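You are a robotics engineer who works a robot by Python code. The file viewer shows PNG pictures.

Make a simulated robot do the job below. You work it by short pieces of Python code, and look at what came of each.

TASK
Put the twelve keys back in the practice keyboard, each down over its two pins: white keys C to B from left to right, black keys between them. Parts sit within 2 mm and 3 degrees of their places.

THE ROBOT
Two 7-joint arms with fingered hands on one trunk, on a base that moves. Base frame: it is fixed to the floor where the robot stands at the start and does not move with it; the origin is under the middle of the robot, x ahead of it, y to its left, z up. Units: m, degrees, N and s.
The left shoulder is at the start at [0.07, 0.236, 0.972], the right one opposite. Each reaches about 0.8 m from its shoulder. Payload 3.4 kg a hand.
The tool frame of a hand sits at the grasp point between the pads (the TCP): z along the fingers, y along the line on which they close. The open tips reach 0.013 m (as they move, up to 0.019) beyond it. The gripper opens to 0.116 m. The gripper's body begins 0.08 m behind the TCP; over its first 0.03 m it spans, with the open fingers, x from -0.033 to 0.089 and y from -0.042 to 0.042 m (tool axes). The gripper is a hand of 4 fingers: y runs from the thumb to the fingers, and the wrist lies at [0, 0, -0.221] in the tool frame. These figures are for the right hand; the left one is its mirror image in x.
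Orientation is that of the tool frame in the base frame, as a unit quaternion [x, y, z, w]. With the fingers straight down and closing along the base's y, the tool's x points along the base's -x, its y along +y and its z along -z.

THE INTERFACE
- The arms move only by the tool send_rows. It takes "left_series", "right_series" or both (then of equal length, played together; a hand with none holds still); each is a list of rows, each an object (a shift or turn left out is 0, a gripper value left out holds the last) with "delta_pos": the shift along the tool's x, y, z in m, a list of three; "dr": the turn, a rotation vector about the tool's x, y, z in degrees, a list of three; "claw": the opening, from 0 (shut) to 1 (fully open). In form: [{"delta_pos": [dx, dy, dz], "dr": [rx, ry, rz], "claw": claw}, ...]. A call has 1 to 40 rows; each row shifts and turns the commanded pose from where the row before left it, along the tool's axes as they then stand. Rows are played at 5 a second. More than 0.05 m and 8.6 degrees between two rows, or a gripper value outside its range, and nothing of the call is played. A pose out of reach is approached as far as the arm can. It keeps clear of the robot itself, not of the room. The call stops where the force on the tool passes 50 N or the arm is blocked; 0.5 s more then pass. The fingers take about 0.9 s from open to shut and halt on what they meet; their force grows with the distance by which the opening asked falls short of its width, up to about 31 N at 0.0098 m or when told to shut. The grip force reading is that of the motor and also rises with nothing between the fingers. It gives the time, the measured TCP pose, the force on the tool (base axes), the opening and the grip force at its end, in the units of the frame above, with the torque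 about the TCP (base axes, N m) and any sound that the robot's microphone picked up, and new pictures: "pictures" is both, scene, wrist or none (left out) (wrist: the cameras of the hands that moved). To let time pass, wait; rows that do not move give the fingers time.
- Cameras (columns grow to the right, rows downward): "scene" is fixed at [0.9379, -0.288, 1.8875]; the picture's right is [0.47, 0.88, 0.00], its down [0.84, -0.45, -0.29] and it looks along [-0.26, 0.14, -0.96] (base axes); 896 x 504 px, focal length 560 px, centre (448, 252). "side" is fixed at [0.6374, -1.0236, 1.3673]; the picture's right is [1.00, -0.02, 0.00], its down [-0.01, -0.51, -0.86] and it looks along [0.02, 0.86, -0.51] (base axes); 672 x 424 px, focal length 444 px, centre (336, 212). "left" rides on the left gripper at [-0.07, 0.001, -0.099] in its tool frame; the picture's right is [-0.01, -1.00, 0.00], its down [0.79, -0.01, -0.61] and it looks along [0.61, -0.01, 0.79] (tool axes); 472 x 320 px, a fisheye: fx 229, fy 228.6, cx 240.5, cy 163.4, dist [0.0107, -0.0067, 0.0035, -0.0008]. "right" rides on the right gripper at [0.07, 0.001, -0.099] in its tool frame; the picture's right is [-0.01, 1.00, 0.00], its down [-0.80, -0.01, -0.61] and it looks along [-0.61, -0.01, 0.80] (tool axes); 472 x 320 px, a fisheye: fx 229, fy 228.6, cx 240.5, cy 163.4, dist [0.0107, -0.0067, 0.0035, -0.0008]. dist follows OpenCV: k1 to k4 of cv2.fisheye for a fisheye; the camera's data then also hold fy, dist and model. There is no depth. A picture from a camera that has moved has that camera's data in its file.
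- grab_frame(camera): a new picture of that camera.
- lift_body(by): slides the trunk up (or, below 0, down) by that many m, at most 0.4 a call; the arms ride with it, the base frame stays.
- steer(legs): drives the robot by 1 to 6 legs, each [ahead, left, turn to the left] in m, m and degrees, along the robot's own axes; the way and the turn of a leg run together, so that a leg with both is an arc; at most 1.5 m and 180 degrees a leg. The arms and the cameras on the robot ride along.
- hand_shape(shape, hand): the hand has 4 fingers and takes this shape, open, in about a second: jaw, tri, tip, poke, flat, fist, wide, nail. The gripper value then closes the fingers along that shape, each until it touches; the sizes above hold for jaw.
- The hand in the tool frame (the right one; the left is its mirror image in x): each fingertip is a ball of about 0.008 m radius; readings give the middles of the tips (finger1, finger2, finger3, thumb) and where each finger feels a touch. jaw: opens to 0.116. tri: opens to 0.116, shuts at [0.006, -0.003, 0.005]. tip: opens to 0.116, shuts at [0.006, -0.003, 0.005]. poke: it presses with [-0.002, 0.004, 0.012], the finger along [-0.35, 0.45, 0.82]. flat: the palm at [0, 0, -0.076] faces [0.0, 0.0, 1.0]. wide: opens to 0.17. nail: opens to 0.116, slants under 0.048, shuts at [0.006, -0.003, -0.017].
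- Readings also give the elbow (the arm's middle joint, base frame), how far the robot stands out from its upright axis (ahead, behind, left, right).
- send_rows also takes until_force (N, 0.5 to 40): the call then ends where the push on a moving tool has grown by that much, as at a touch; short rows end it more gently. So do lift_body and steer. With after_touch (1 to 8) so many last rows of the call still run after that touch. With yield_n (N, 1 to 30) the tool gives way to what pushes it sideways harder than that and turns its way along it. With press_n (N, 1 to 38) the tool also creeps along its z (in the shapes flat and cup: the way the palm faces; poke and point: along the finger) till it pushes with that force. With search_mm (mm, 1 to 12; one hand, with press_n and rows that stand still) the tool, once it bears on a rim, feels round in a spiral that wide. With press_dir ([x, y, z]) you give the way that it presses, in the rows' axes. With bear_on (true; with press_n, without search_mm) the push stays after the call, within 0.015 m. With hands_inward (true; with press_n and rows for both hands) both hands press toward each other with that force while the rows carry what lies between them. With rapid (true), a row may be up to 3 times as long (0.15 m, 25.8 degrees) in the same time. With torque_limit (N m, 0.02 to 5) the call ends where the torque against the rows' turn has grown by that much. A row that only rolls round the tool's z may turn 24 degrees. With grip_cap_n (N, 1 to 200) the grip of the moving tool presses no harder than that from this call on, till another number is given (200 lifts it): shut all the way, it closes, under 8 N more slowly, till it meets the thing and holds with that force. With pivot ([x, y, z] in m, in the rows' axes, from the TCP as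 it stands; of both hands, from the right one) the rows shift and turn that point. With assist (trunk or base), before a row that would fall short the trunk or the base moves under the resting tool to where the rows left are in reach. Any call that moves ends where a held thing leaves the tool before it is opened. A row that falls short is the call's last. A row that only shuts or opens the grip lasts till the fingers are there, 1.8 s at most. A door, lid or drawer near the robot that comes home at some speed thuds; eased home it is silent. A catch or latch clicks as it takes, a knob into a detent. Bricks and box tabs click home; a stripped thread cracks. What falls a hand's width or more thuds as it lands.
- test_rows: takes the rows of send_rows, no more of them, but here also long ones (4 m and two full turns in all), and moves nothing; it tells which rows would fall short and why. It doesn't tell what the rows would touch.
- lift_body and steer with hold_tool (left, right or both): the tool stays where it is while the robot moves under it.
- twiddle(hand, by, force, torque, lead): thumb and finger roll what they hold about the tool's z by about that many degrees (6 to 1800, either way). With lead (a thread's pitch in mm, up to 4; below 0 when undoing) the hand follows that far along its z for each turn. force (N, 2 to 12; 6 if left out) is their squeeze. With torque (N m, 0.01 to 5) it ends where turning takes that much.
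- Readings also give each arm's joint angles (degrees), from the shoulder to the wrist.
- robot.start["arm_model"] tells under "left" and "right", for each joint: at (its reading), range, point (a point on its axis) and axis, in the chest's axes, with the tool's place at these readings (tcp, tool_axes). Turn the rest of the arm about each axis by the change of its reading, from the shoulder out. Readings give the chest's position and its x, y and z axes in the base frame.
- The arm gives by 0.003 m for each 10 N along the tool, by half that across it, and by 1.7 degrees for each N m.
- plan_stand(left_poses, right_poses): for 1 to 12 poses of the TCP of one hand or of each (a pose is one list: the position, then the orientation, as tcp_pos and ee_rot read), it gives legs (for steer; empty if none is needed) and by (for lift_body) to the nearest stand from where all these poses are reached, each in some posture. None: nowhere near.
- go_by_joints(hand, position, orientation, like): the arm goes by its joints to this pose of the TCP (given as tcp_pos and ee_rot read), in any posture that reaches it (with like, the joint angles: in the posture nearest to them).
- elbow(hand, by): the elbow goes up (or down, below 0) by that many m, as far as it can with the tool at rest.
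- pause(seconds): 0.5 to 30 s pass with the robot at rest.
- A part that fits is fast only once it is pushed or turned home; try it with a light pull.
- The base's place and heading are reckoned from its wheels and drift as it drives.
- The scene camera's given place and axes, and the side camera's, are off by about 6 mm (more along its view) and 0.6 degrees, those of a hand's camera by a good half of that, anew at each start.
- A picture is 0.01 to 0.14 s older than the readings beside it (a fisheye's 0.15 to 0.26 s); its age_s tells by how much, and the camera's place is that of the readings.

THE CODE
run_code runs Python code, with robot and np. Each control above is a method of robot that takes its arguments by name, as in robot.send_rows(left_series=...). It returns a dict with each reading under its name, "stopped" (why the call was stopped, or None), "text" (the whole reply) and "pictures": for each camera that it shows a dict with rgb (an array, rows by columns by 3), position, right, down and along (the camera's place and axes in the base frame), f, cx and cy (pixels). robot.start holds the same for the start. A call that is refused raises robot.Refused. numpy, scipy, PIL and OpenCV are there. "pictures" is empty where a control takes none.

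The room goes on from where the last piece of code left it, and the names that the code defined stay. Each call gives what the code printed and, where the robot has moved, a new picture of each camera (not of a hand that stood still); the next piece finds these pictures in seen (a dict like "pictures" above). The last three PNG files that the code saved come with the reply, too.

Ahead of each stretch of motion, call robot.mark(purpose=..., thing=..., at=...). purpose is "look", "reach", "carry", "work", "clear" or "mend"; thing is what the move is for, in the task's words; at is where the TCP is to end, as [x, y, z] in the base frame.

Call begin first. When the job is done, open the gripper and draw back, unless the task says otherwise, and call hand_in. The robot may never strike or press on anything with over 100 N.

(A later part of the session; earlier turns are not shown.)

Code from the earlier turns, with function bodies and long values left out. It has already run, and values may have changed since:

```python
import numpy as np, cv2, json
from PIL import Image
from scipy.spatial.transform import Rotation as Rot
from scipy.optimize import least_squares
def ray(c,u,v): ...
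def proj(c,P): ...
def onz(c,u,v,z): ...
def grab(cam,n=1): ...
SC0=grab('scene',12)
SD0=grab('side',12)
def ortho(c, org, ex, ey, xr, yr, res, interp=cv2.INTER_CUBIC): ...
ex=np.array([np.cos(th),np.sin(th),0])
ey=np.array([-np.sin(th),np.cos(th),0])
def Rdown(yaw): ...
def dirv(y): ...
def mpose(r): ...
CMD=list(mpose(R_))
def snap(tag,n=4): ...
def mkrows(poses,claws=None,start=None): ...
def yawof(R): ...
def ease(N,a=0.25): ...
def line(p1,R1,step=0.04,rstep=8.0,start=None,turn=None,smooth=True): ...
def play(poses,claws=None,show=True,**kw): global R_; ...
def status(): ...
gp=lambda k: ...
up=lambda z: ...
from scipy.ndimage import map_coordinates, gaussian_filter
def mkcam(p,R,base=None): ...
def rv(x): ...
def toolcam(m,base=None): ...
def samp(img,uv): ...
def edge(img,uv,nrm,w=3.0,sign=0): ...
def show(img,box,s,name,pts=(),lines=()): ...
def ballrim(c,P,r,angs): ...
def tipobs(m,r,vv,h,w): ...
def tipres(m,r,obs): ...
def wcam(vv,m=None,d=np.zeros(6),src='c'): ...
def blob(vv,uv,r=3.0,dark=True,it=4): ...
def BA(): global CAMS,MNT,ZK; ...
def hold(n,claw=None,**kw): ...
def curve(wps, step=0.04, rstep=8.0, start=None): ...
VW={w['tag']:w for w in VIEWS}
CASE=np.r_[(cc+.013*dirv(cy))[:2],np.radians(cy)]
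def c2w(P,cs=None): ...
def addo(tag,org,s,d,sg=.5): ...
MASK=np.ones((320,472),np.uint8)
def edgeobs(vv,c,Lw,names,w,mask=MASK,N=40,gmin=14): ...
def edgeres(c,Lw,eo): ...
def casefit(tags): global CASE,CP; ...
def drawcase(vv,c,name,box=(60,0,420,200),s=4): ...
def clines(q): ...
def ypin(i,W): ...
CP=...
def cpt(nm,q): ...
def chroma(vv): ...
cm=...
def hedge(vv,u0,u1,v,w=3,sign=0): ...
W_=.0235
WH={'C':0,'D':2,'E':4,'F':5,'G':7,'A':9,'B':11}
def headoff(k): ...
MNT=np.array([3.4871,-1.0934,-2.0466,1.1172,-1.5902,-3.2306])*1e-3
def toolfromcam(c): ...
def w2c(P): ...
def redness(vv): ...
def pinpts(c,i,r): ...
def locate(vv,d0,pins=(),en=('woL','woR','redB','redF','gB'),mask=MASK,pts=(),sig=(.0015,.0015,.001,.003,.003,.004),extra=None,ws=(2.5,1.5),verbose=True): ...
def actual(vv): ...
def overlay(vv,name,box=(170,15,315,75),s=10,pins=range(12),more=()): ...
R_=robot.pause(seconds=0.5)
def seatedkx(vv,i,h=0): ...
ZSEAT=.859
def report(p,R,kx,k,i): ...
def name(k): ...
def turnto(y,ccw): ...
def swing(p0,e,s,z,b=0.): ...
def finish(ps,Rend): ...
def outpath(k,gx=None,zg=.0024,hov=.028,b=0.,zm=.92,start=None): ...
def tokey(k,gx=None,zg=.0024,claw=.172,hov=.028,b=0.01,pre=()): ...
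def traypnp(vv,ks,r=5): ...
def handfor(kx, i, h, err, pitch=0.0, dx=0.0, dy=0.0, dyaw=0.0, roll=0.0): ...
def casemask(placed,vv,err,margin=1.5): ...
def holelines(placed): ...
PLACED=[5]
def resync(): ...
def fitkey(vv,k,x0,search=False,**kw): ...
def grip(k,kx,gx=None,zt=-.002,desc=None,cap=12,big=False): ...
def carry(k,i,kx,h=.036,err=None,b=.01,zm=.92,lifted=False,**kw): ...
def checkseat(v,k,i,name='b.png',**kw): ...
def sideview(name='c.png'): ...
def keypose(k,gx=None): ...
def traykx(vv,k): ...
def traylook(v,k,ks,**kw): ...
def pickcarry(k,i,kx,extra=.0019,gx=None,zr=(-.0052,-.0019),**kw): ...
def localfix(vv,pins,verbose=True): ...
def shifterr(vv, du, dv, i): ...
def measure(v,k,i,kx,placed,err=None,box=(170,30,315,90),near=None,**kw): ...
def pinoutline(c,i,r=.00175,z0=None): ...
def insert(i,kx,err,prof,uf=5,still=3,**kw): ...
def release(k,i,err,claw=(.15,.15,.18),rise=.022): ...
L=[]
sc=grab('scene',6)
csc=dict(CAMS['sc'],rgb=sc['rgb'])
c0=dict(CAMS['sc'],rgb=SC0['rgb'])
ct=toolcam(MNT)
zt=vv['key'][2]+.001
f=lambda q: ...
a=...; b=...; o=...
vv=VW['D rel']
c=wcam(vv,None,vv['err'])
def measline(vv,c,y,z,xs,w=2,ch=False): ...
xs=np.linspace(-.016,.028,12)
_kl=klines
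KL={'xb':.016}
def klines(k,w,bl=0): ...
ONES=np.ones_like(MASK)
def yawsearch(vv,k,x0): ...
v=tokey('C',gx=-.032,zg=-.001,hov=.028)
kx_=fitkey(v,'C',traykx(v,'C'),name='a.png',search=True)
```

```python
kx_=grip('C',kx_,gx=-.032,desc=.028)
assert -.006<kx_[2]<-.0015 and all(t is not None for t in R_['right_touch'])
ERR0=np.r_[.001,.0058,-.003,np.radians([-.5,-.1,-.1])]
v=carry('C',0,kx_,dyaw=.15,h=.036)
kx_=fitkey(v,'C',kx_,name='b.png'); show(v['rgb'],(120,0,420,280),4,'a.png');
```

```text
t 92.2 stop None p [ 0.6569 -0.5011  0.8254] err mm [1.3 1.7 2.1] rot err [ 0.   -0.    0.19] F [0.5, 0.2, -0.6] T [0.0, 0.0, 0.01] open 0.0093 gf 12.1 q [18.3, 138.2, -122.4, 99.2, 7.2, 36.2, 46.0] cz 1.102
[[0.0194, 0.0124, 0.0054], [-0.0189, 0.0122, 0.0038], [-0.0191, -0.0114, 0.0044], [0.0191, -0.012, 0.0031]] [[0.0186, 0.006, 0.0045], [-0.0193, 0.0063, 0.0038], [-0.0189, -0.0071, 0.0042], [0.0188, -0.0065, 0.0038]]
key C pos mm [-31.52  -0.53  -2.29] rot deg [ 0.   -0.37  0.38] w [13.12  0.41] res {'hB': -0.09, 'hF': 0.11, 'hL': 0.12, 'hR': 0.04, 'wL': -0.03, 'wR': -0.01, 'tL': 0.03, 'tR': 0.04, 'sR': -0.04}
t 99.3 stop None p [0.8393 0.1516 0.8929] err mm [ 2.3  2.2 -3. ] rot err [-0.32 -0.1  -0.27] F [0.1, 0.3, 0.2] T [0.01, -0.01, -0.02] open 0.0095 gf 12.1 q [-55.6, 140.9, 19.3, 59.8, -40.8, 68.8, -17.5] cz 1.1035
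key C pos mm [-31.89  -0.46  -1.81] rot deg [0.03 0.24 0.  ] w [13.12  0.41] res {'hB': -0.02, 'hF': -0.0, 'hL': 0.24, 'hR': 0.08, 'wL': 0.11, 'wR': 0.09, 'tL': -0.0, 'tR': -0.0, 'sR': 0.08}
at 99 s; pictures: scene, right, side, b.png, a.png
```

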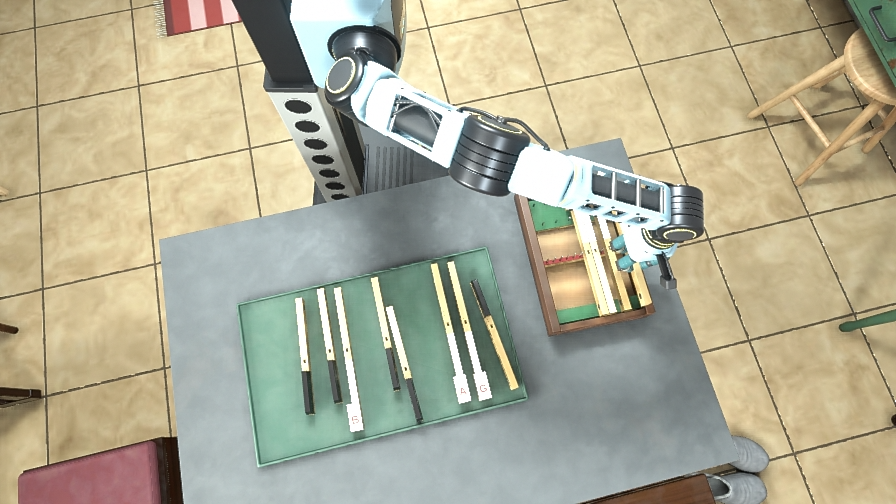

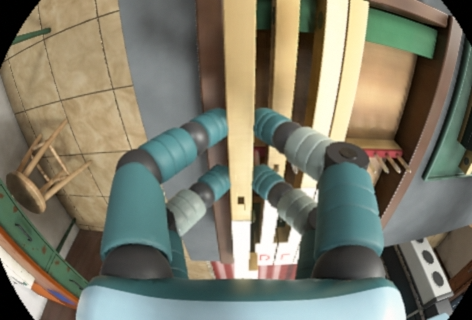

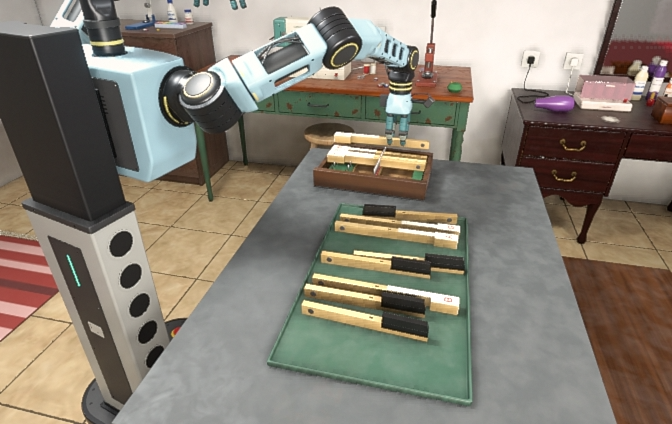

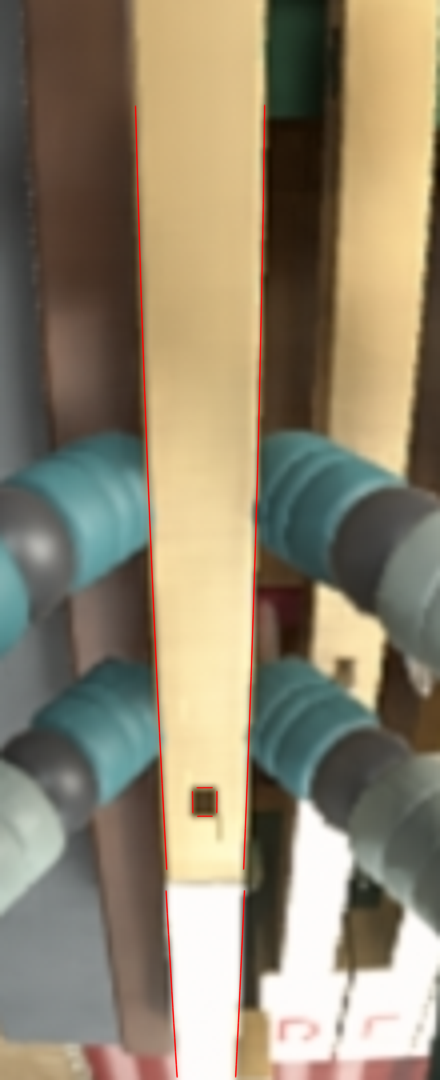

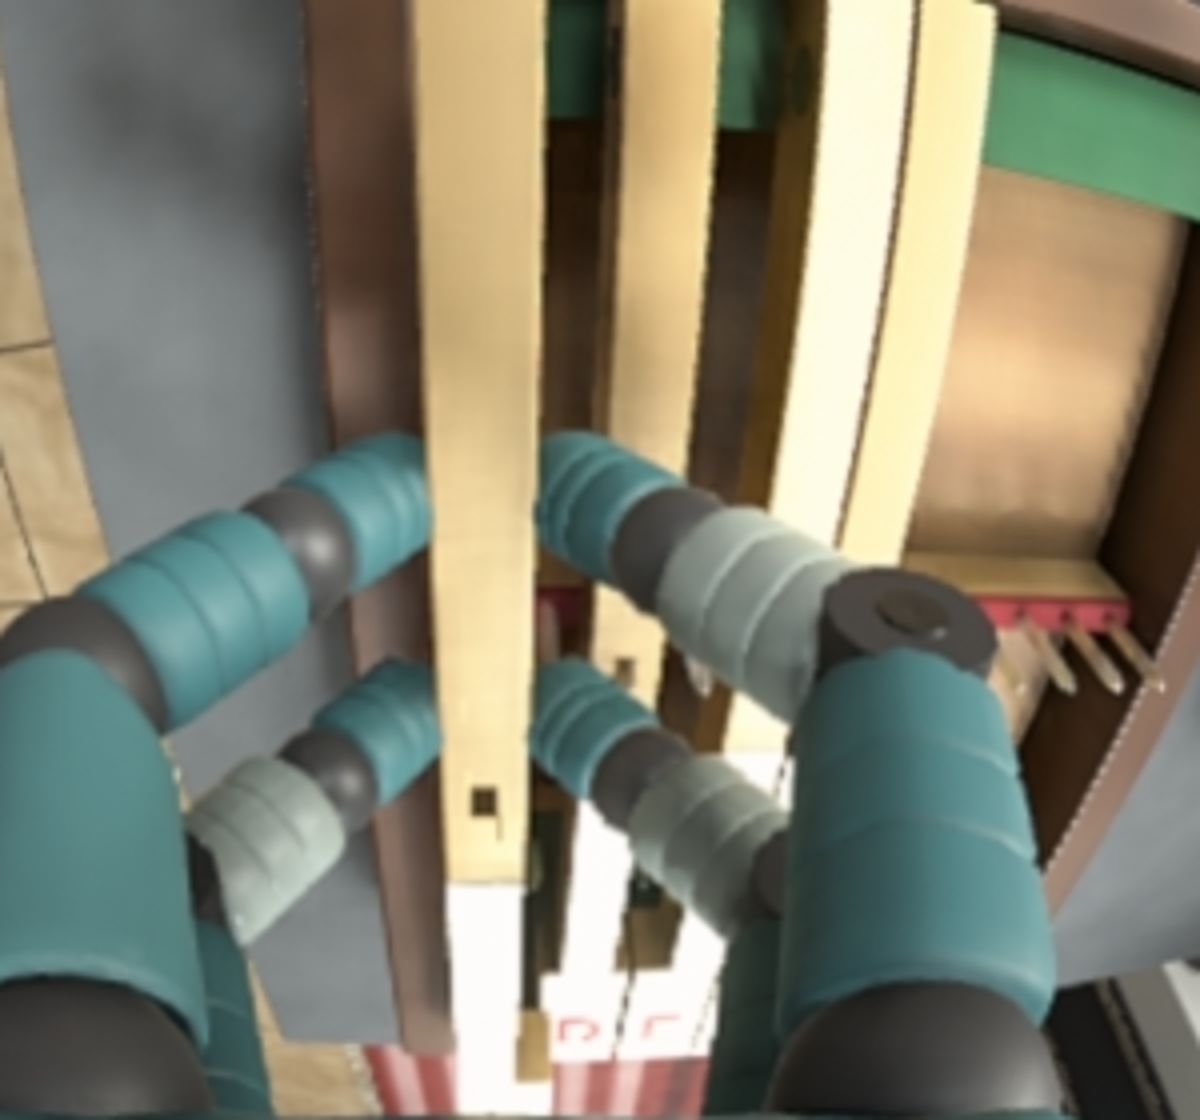

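```python
MASK2=MASK.copy()
for poly in [[(224,166),(206,176),(176,188),(168,200),(168,184),(190,168),(200,160),(224,158)],[(205,212),(224,196),(228,270),(186,270),(186,238)],[(256,196),(276,214),(296,236),(296,270),(258,270)]]: cv2.fillPoly(MASK2,[np.array(poly)],1)
cv2.fillPoly(MASK2,[np.array([(224,162),(206,166),(172,190),(160,215),(180,240),(208,208),(230,186)])],0)
def genfit(vv,d0,lines,pts=(),sig=(.003,.003,.003,.004,.004,.005),ws=(3,2,1.5),mask=None,name=None,box=(120,0,420,280),s=4):
    mask=MASK2 if mask is None else mask; d=np.array(d0,float); ch=chroma(vv); Lw={k:c2w(np.array(l[:2],float)) for k,l in lines.items()}
    def fp(d): c=wcam(vv,None,d); return np.concatenate([(proj(c,c2w(P))-q)/sg for P,q,sg in pts]+[np.zeros(0)])
    if len(pts): d=least_squares(lambda d:np.r_[fp(d),(d-d0)/sig],d,x_scale=.001).x
    for w in ws:
        c=wcam(vv,None,d); eo=[]
        for k,l in lines.items(): eo+=edgeobs(ch if l[2]=='c' else vv,c,Lw,[k],w,mask=mask,N=l[3],gmin=9)
        d=least_squares(lambda d:np.r_[edgeres(wcam(vv,None,d),Lw,eo)/.8,fp(d),(d-d0)/sig],d,loss='soft_l1',x_scale=.001).x
    c=wcam(vv,None,d); vv['err']=d
    print('fit',vv['tag'],(d[:3]*1e3).round(2),np.degrees(d[3:]).round(2),{e[0]:(len(e[1]),round(float(edgeres(c,Lw,[e]).mean()),2)) for e in eo},fp(d).round(1))
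    if name: show(vv['rgb'],box,s,name,lines=[(proj(c,np.linspace(*l,30)),(0,255,255)) for l in Lw.values()]+[(np.r_[o,o[:1]],(255,0,255)) for o in [pinoutline(c,i) for i in range(12)]]+vv.get('klines',[]))
    return d
yD=ypin(2,W_); zw=CP['zw']; zr=CP['zr']
def keyedge(i,off,x0,x1,dy=0.,yaw=0.,z=None):
    z=ZSEAT if z is None else z; f=lambda x:[x,ypin(i,W_)+dy+off-np.radians(yaw)*x,z]; return (f(x0),f(x1))
LC={'woL':([-.15,.0991,zw],[.11,.0991,zw],'c',60),'woR':([-.05,-.1,zw],[.1,-.1,zw],'c',8),
    'DL':keyedge(2,.00655,.01,.11,.0004,-.14)+('r',24),'DR':keyedge(2,-.00655,.01,.11,.0004,-.14)+('r',24),
    'DLf':keyedge(2,.0069,-.03,-.09,.0004,-.14,ZSEAT+.0015)+('r',10),'DRf':keyedge(2,-.0069,-.06,-.09,.0004,-.14,ZSEAT+.0015)+('r',5),
    'bf':([.0963,-.02,zr],[.0963,-.075,zr],'c',12),'bf1':([.0963,.058,zr],[.0963,.066,zr],'r',5),'bf2':([.0963,.029,zr],[.0963,.036,zr],'r',4),
    'redB':([.0038,-.045,zr],[.0038,-.08,zr],'c',8)}
g4=lambda q:np.array([120+q[0]/4,q[1]/4])
pts=[([0,ypin(9,W_),CP['ztop']],g4((1067,685)),.7),([0,ypin(10,W_),CP['ztop']],g4((1115,685)),.7),([0,ypin(11,W_),CP['ztop']],g4((1159,684)),.7),([0,ypin(3,W_),CP['ztop']],g4((703,685)),.7),([0.0003,yD+.0004,ZSEAT],g4((625,672)),.7)]
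ERR=genfit(v,ERR0,LC,pts,name='a.png'); report(*actual(v),kx_,'C',0)
```

```text
fit C hover [ 1.28  3.8  -6.24] [-0.59 -0.15 -0.09] {'woL': (40, 0.18), 'woR': (8, -0.6), 'DL': (17, -0.11), 'DR': (16, 0.12), 'DLf': (9, 0.27), 'DRf': (5, 0.16), 'bf': (12, -0.5), 'bf2': (4, 0.73), 'redB': (8, 1.51)} [ 0.2  0.4 -0.3  0.  -0.6  0.   0.2  2.2 -0.4  1.4]
C vs seat (back,left,up) mm: hole [ 0.77 -1.91 32.23]  front slot [ 0.8  -2.42 30.75]  rot (roll,pitch,yaw) [-0.04  0.69 -0.24]
at 99 s; pictures: a.png
```

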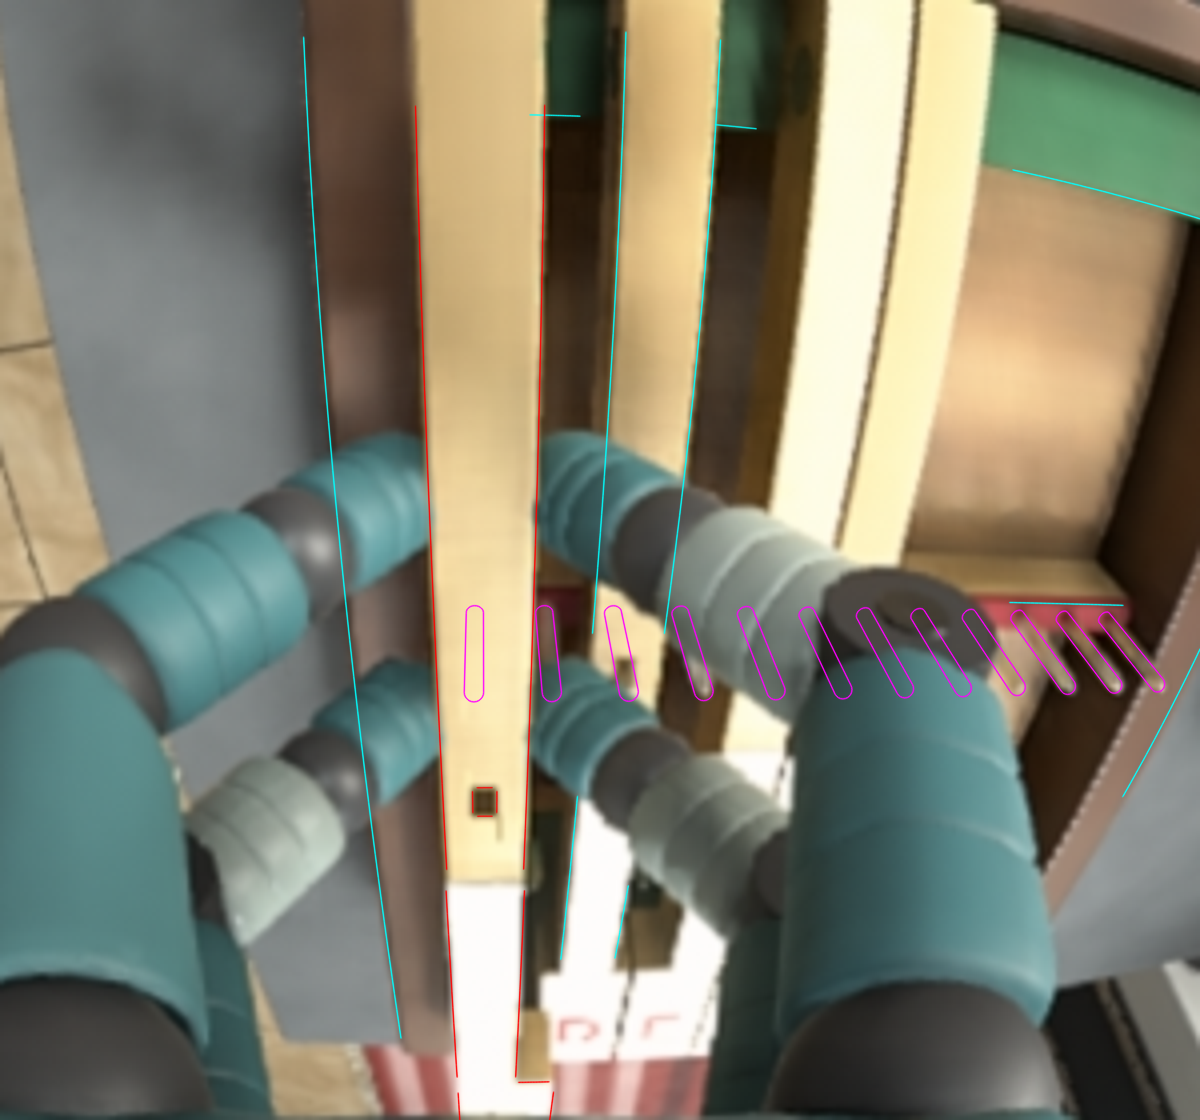

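```python
ps=line(*handfor(kx_,0,.030,ERR,dyaw=.12,dy=-.0002,dx=.0005,pitch=.3),step=.002); play(ps+[ps[-1]]*4)
v0_=v; v=snap('C near',8); kx_=fitkey(v,'C',kx_,sig=(.001,.002,.0007,.01,.005,.02))
def trackpts(va,vb,pts,err,r=5):
    out=[]
    for P,q,sg in pts:
        q1=q+proj(wcam(vb,None,err),c2w(P))-proj(wcam(va,None,va['err']),c2w(P))
        s=np.arange(-r,r+.01,1.); X,Y=np.meshgrid(s*.7,s*.7); G=np.stack([X,Y],-1); T=samp(va['f32'].mean(2),q+G); T=(T-T.mean())/T.std()
        sh=np.arange(-3,3.01,.2); D=np.stack(np.meshgrid(sh,sh),-1); I=samp(vb['f32'].mean(2),q1+D[:,:,None,None,:]+G); I=(I-I.mean((2,3),keepdims=True))/I.std((2,3),keepdims=True)
        c_=(I*T).mean((2,3)); j=np.unravel_index(c_.argmax(),c_.shape)
        if c_.max()>.8: out.append((P,q1+D[j],sg))
    return out
pts2=trackpts(v0_,v,pts,ERR); ERR=genfit(v,ERR,LC,pts2,name='a.png',box=(180,100,330,280),s=6); report(*actual(v),kx_,'C',0)
```

```text
t 100.6 stop None p [0.8399 0.1521 0.8913] err mm [ 2.5  1.2 -2.2] rot err [-0.29 -0.02 -0.38] F [0.0, 0.8, -0.8] T [-0.06, 0.0, -0.03] open 0.0095 gf 11.9 q [-56.7, 141.1, 19.7, 58.6, -40.1, 69.2, -17.7] cz 1.1035
key C pos mm [-31.9   -0.47  -1.81] rot deg [0.03 0.25 0.  ] w [13.16  0.42] res {'hB': -0.02, 'hF': 0.02, 'hL': 0.23, 'hR': 0.07, 'wL': 0.12, 'wR': 0.1, 'tL': -0.01, 'tR': -0.0, 'sR': 0.03}
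fit C near [ 1.67  3.22 -6.03] [-0.63 -0.22 -0.25] {'woL': (40, 0.11), 'woR': (8, -0.19), 'DL': (17, -0.1), 'DR': (15, 0.08), 'DLf': (9, 0.19), 'DRf': (5, 0.09), 'bf': (12, -0.16), 'bf1': (1, -0.08), 'bf2': (4, 0.56)} [ 0.   0.8 -0.4  0.7  0.3  3.3 -0.3  2.3]
C vs seat (back,left,up) mm: hole [ 1.13 -0.53 30.15]  front slot [ 1.11  0.06 29.31]  rot (roll,pitch,yaw) [-0.02  0.39  0.28]
at 101 s; pictures: scene, side, a.png
```

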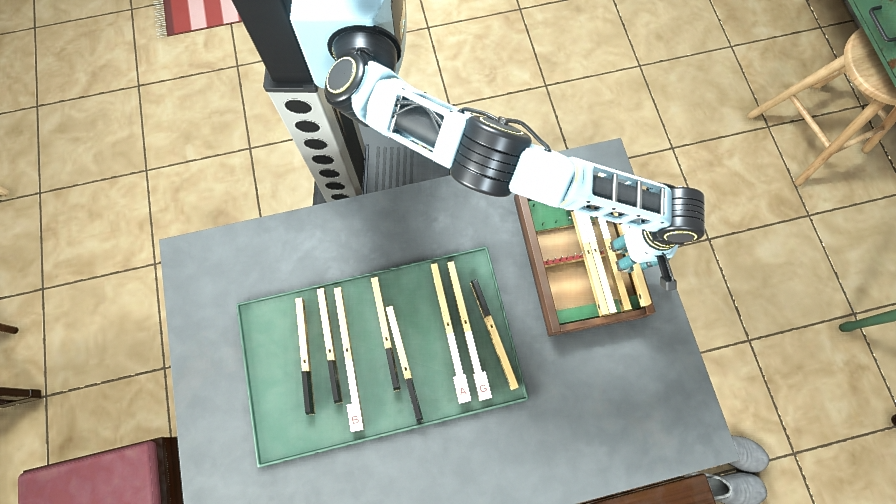

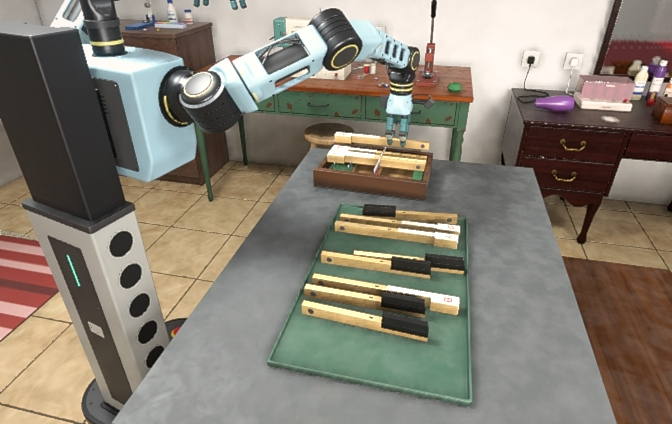

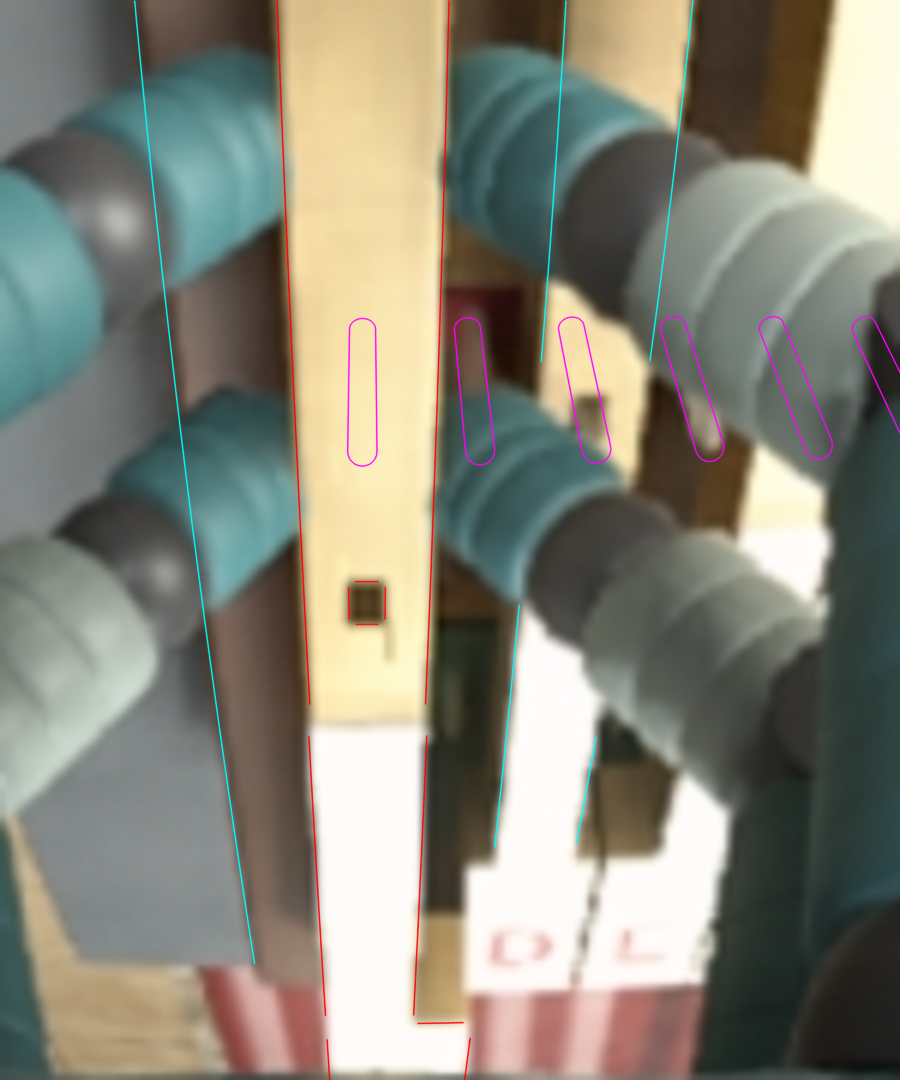

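```python
insert(0,kx_,ERR,[(.0285,.3,.25),(.0265,.3,.2),(.0245,.3,.2),(.0225,.5,.2),(.0205,1,.2),(.018,1.6,.15),(.0155,2,.12),(.0135,2,.1),(.012,2,.1)],dx=.0006,dy=.0,still=4)
v0_=v; v=snap('C in',8); kx2=fitkey(v,'C',kx_,sig=(.001,.002,.002,.01,.02,.02))
E2=genfit(v,ERR,LC,trackpts(v0_,v,pts2,ERR),name='a.png',box=(180,100,330,280),s=6); report(*actual(v),kx2,'C',0); sideview()
```

```text
t 103.4 stop None p [0.8394 0.1529 0.8761] err mm [ 2.5  1.2 -0.1] rot err [-0.26  0.19 -0.08] F [0.0, -0.6, 0.1] T [-0.01, 0.0, 0.01] open 0.0093 gf 11.7 q [-57.8, 141.7, 19.0, 60.1, -41.2, 66.2, -16.7] cz 1.1035
mean F [-0.04, -0.01, -0.82] touch [[0.0186, 0.006, 0.0043], [-0.0186, 0.0055, 0.0043], [-0.0186, -0.0064, 0.0037], [0.0185, -0.0071, 0.0033]]
key C pos mm [-31.77  -0.4   -2.01] rot deg [ 0.01 -0.29 -0.27] w [13.2  0.4] res {'hB': -0.01, 'hF': 0.03, 'hL': 0.28, 'hR': 0.12, 'wL': 0.09, 'wR': 0.08, 'tL': 0.01, 'tR': -0.0, 'sR': -0.02}
fit C in [ 1.41  3.66 -4.82] [-0.91 -0.63  0.06] {'woL': (41, 0.06), 'woR': (2, -0.31), 'DL': (16, 0.0), 'DR': (16, 0.05), 'DLf': (10, 0.28), 'DRf': (5, 0.01), 'bf': (12, -0.31), 'bf1': (2, -0.34), 'bf2': (4, -0.22), 'redB': (1, 1.86)} [-0.2  0.1  0.1  0.9]
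C vs seat (back,left,up) mm: hole [ 0.69  0.03 13.15]  front slot [ 0.81 -1.03  9.02]  rot (roll,pitch,yaw) [-0.17  1.93 -0.49]
at 103 s; pictures: scene, right, side, a.png, c.png
```

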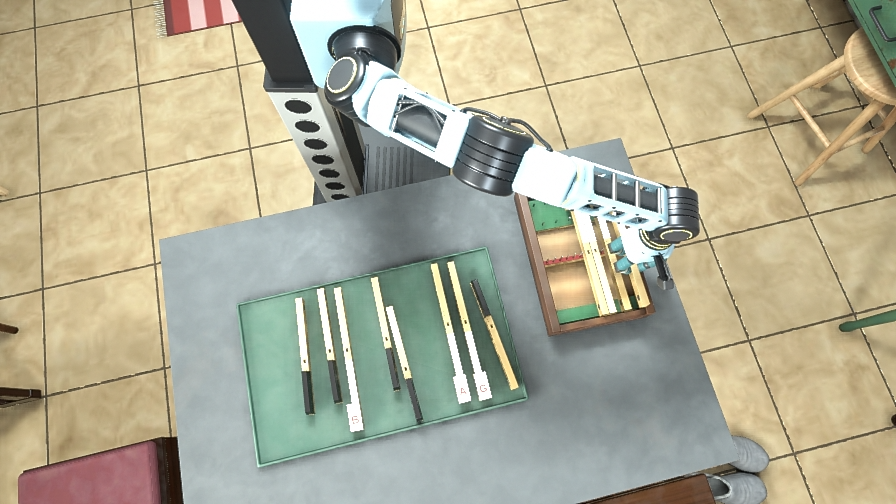

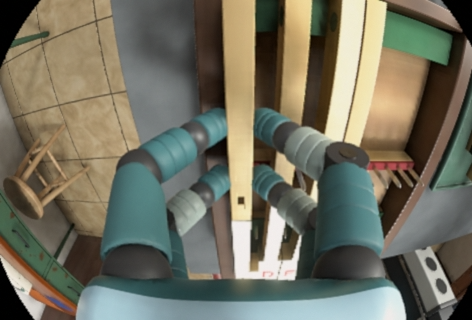

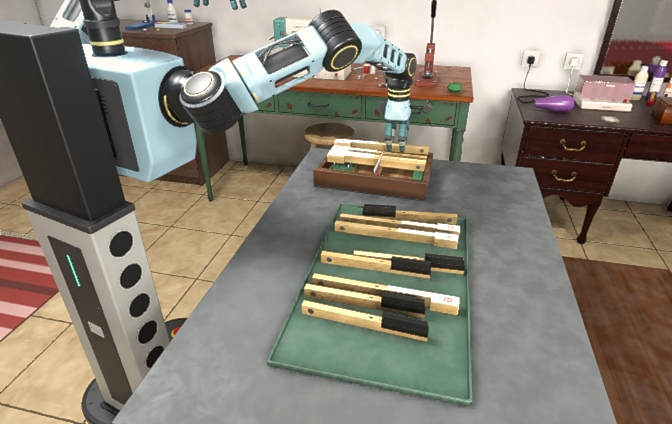

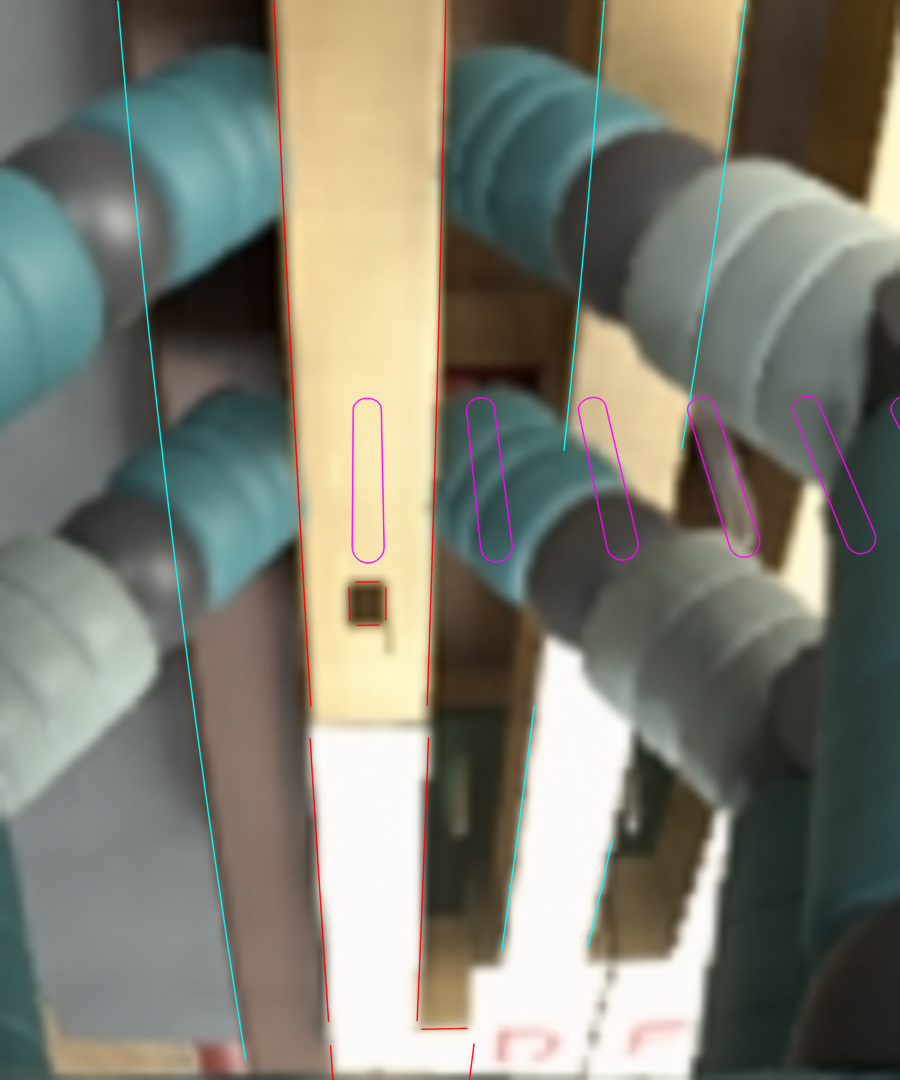

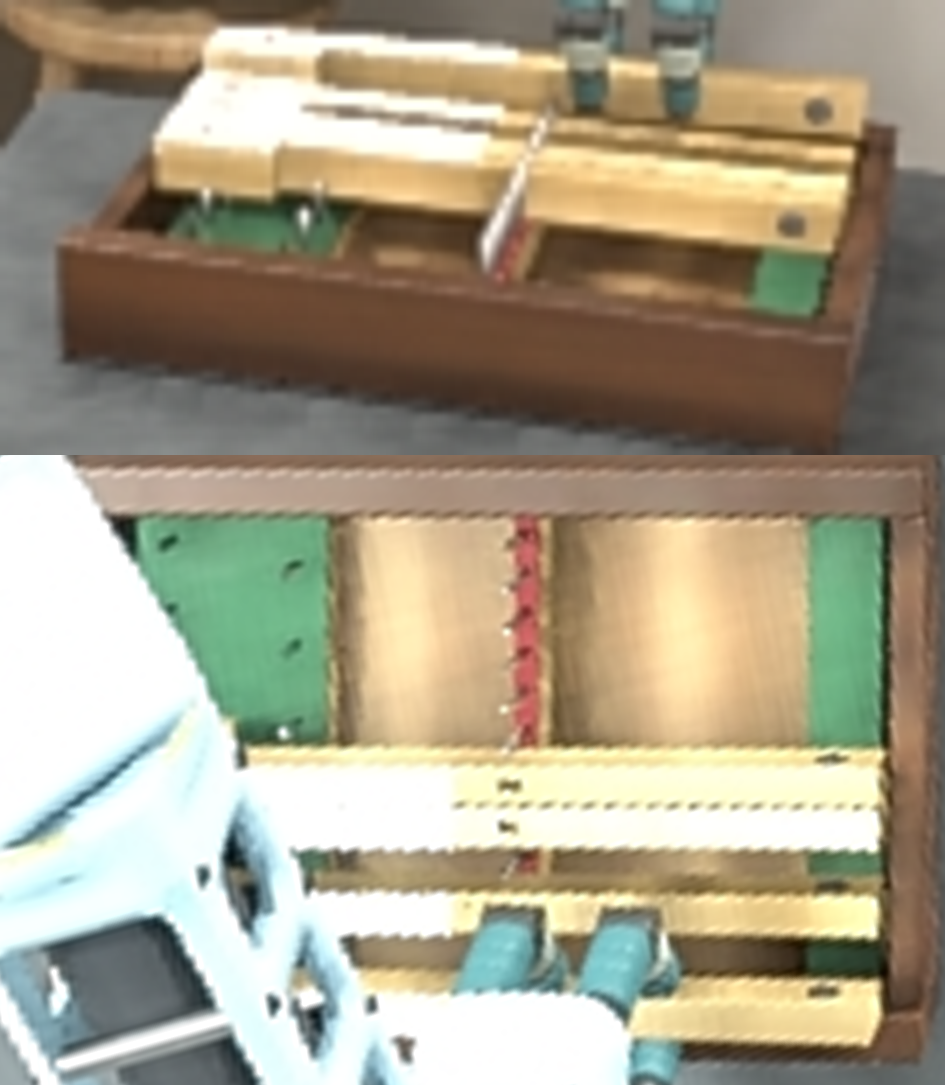

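```python
insert(0,kx2,E2,[(.013,2,-.15),(.0125,2.1,-.1),(.0115,2.3,-.1),(.011,2.3,-.1)],dx=.0006,dy=.0,still=1)
assert R_['stopped'] is None
def release2(k,i,claw=(.15,.15,.18),rise=.022):
    p0=CMD[0].copy(); R0=CMD[1].copy(); robot.mark(purpose='clear',thing=name(k),at=[float(x) for x in p0+up(rise)])
    R1=Rdown(yawof(R0)); d=Rot.from_matrix(R0.T@R1).as_rotvec()
    ps=[(p0,R0)]+[(p0+up(rise*s),R0@rv(d*s)) for s in (.04,.2,.55,.88,1,1,1,1,1)]
    play(ps,list(claw)+[claw[-1]]*(len(ps)-len(claw))); print([l for l in R_['text'].split('\n') if 'sound' in l or 'hear' in l or 'thud' in l],R_.get('right_touch'))
    if i not in PLACED: PLACED.append(i)
    v=snap(k+' rel',6); VW[v['tag']]=v; return v
v=release2('C',0); show(v['rgb'],(150,0,380,280),4,'a.png'); sideview()
```

```text
t 104.7 stop None p [0.8399 0.1537 0.873 ] err mm [ 2.9  2.4 -1.2] rot err [-0.19 -0.12 -0.16] F [0.0, 0.4, -0.7] T [0.0, 0.01, 0.0] open 0.0093 gf 12.4 q [-57.3, 141.6, 18.4, 61.3, -41.7, 64.9, -15.6] cz 1.1035
mean F None touch [[0.018, 0.006, 0.0037], [-0.0201, 0.0059, 0.0041], [-0.0189, -0.0065, 0.0037], [0.0189, -0.0073, 0.0044]]
t 107.5 stop None p [0.8417 0.153  0.8963] err mm [4.7 1.7 0.1] rot err [-0.47 -0.04 -0.15] F [-0.2, 0.0, -0.1] T [-0.06, -0.03, 0.0] open 0.02 gf 0.1 q [-57.0, 141.9, 19.6, 57.3, -39.8, 70.4, -17.9] cz 1.1035
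[] None
at 108 s; pictures: scene, right, side, a.png, c.png
```

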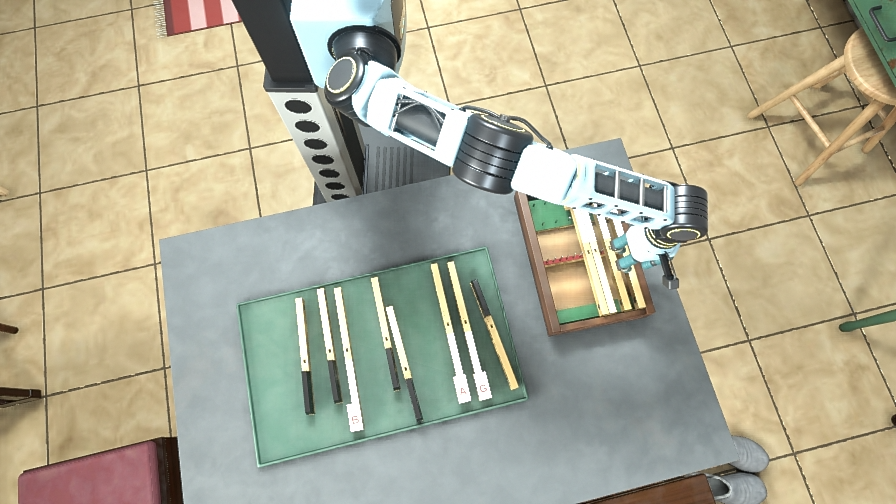

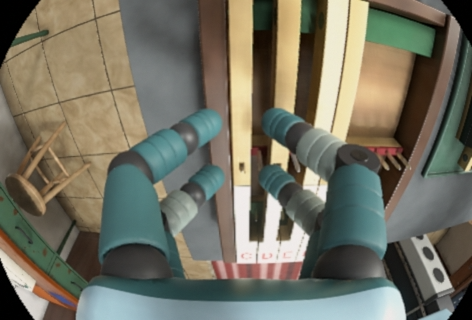

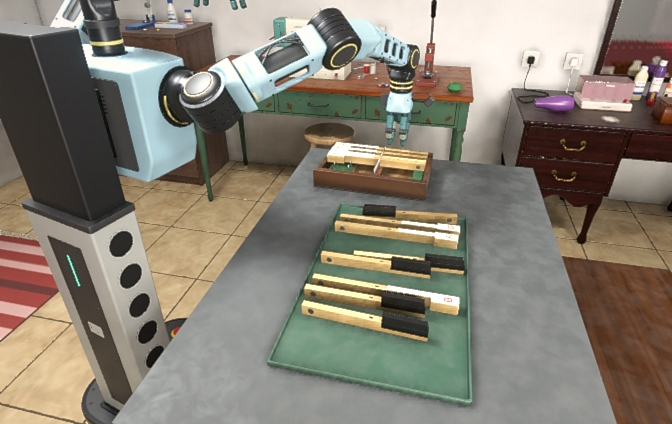

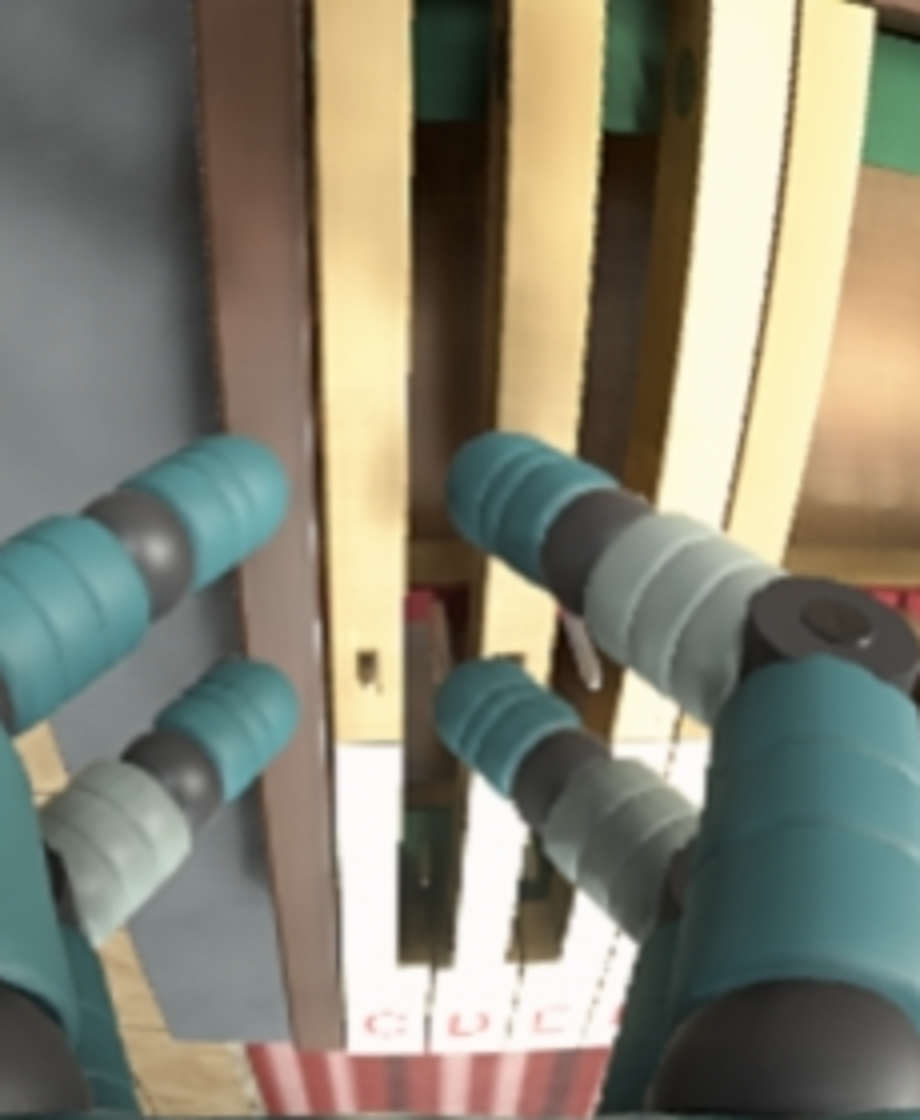

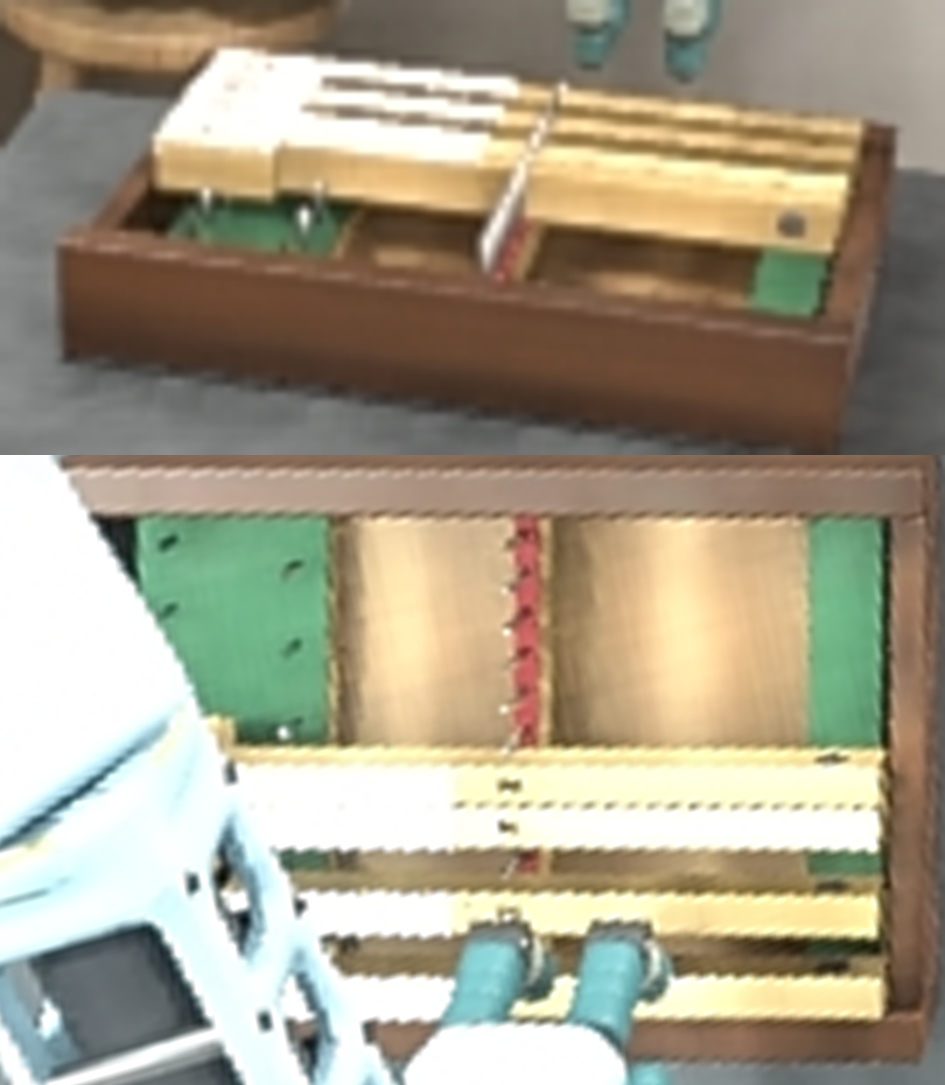

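```python
KL['xb']=.016; TOFF=np.array([.0015,.003,0])
v=tokey('G',zg=-.001,hov=.028,claw=.16); kx_=fitkey(v,'G',traykx(v,'G'),name='a.png',search=True); print(traykx(v,'G')*1e3)
```

```text
t 113.4 stop None p [ 0.8321 -0.1864  0.8544] err mm [3.2 1.3 3. ] rot err [0.02 0.11 0.03] F [0.4, -1.2, 0.2] T [0.0, 0.0, 0.01] open 0.0186 gf 0.2 q [-4.6, 135.2, -55.0, 98.7, -29.1, 43.8, 123.2] cz 1.1021
key G pos mm [48.45 -0.33 26.15] rot deg [0.06 0.1  0.2 ] w [12.47  0.26] res {'hB': -0.07, 'hF': 0.1, 'hL': 0.2, 'hR': -0.12, 'wL': -0.01, 'wR': -0.02, 'tL': 0.02, 'HL': -0.0, 'sL': 0.07, 'tR': 0.03, 'HR': -0.0, 'sR': -0.08, 'front': 0.08}
[48. -0. 27.  0. -0. -0.]
at 113 s; pictures: scene, right, side, a.png
```

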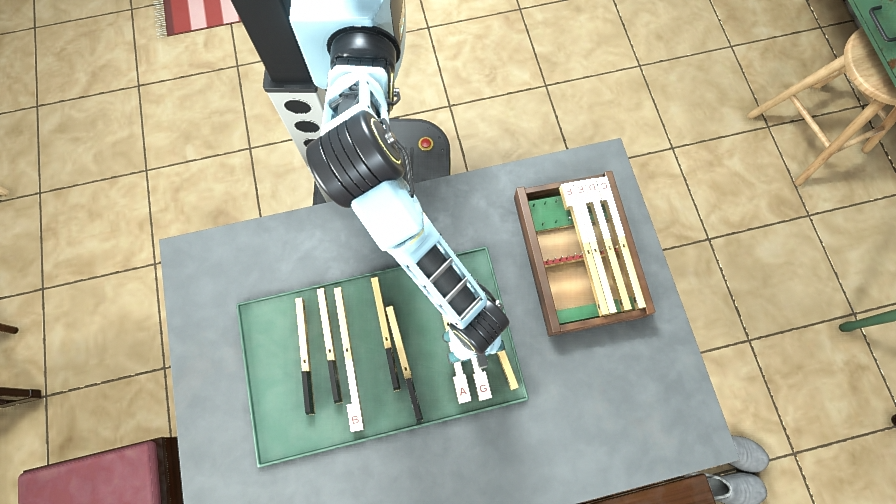

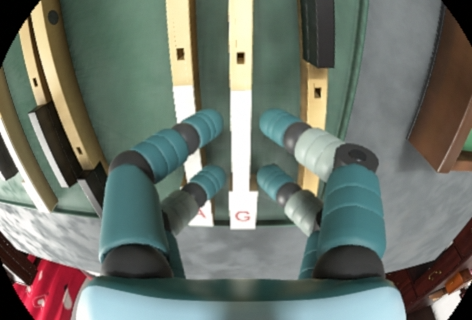

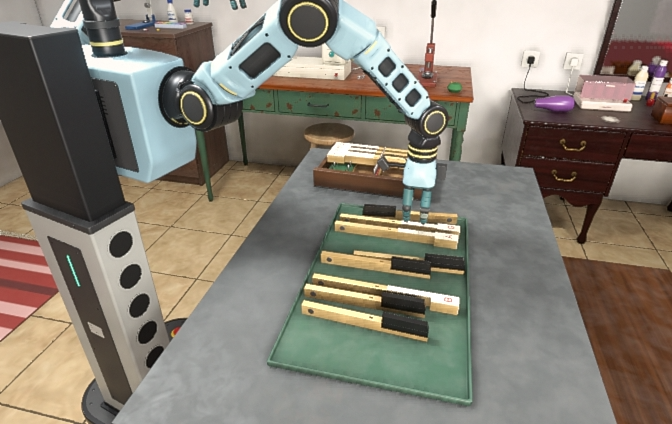

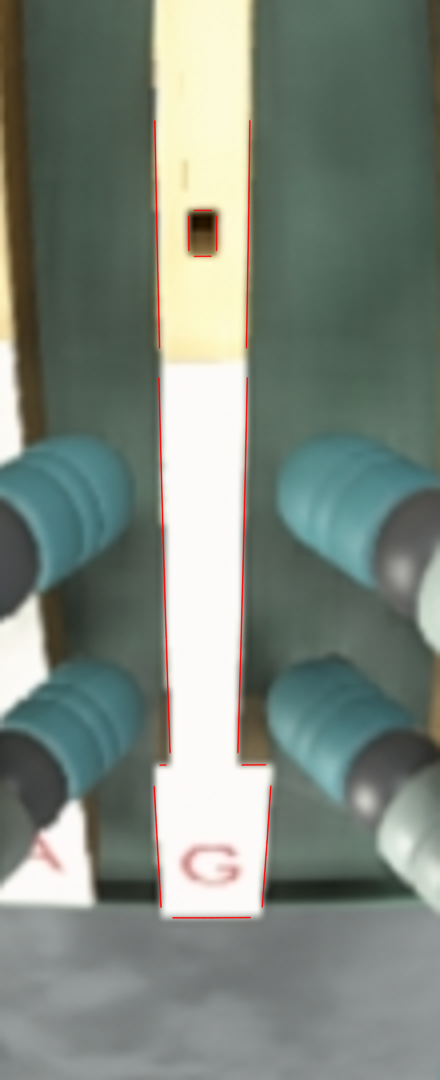

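```python
ERR0=np.r_[.001,.004,-.004,np.radians([-.5,-.2,-.1])]
kk=kx_.copy(); kk[1]+=.0006
v,kx_=pickcarry('G',7,kk,extra=.0027,dyaw=-.3,h=.035); kx_,ERR=measure(v,'G',7,kx_,PLACED)
```

```text
t 115.9 stop None p [ 0.8327 -0.186   0.8228] err mm [4.3 1.8 0.3] rot err [-0.13 -0.1  -0.22] F [0.7, -0.5, -0.3] T [-0.01, -0.02, -0.02] open 0.0093 gf 12.6 q [-8.1, 131.7, -54.0, 98.1, -30.1, 39.8, 124.5] cz 1.102
[[0.0188, 0.0127, 0.0047], [-0.0188, 0.0114, 0.0053], [-0.019, -0.0106, 0.0042], [0.0175, -0.0107, 0.0041]] [[0.019, 0.0067, 0.0041], [-0.0194, 0.0069, 0.0042], [-0.0189, -0.0062, 0.0034], [0.0176, -0.0061, 0.0043]]
key G pos mm [48.97  0.16 -4.38] rot deg [ 0.37  0.25 -0.12] w [12.34  0.16] res {'hB': 0.07, 'hF': -0.03, 'hL': 0.2, 'hR': -0.06, 'wL': 0.02, 'wR': 0.02, 'tL': 0.01, 'HL': -0.03, 'sL': 0.47, 'tR': 0.02, 'HR': -0.02, 'sR': 0.15, 'front': 0.14}
t 122.8 stop None p [0.7328 0.0868 0.8935] err mm [ 2.1  2.8 -0.4] rot err [-0.17  0.06 -0.34] F [-0.8, 0.0, -0.7] T [0.02, 0.02, 0.01] open 0.0087 gf 12.2 q [-28.6, 125.4, 12.0, 102.2, -61.7, 65.1, 7.0] cz 1.1016
key G pos mm [49.27  0.09 -3.53] rot deg [ 0.58 -0.71 -0.13] w [12.19  0.35] res {'hB': 0.14, 'hF': -0.18, 'hL': 0.19, 'hR': -0.37, 'wL': -0.09, 'wR': -0.2, 'tL': 0.05, 'HL': 0.08, 'sL': -0.01, 'tR': -0.02, 'HR': -0.1, 'sR': 0.37, 'front': -0.22}
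locate G hover dp mm [ 0.12  4.82 -2.65] drot [-0.21 -0.39 -0.22] r 1.41 [(69, 0.5), (32, 1.44)]
pin shifts px [(6, [-0.2, 0.3], 0.12), (8, [-0.6, 0.3], 0.075)]
G vs seat (back,left,up) mm: hole [-0.78  0.42 36.06]  front slot [-0.78 -0.01 36.84]  rot (roll,pitch,yaw) [ 0.54 -0.37 -0.2 ]
at 123 s; pictures: scene, right, side, b.png, a.png
```

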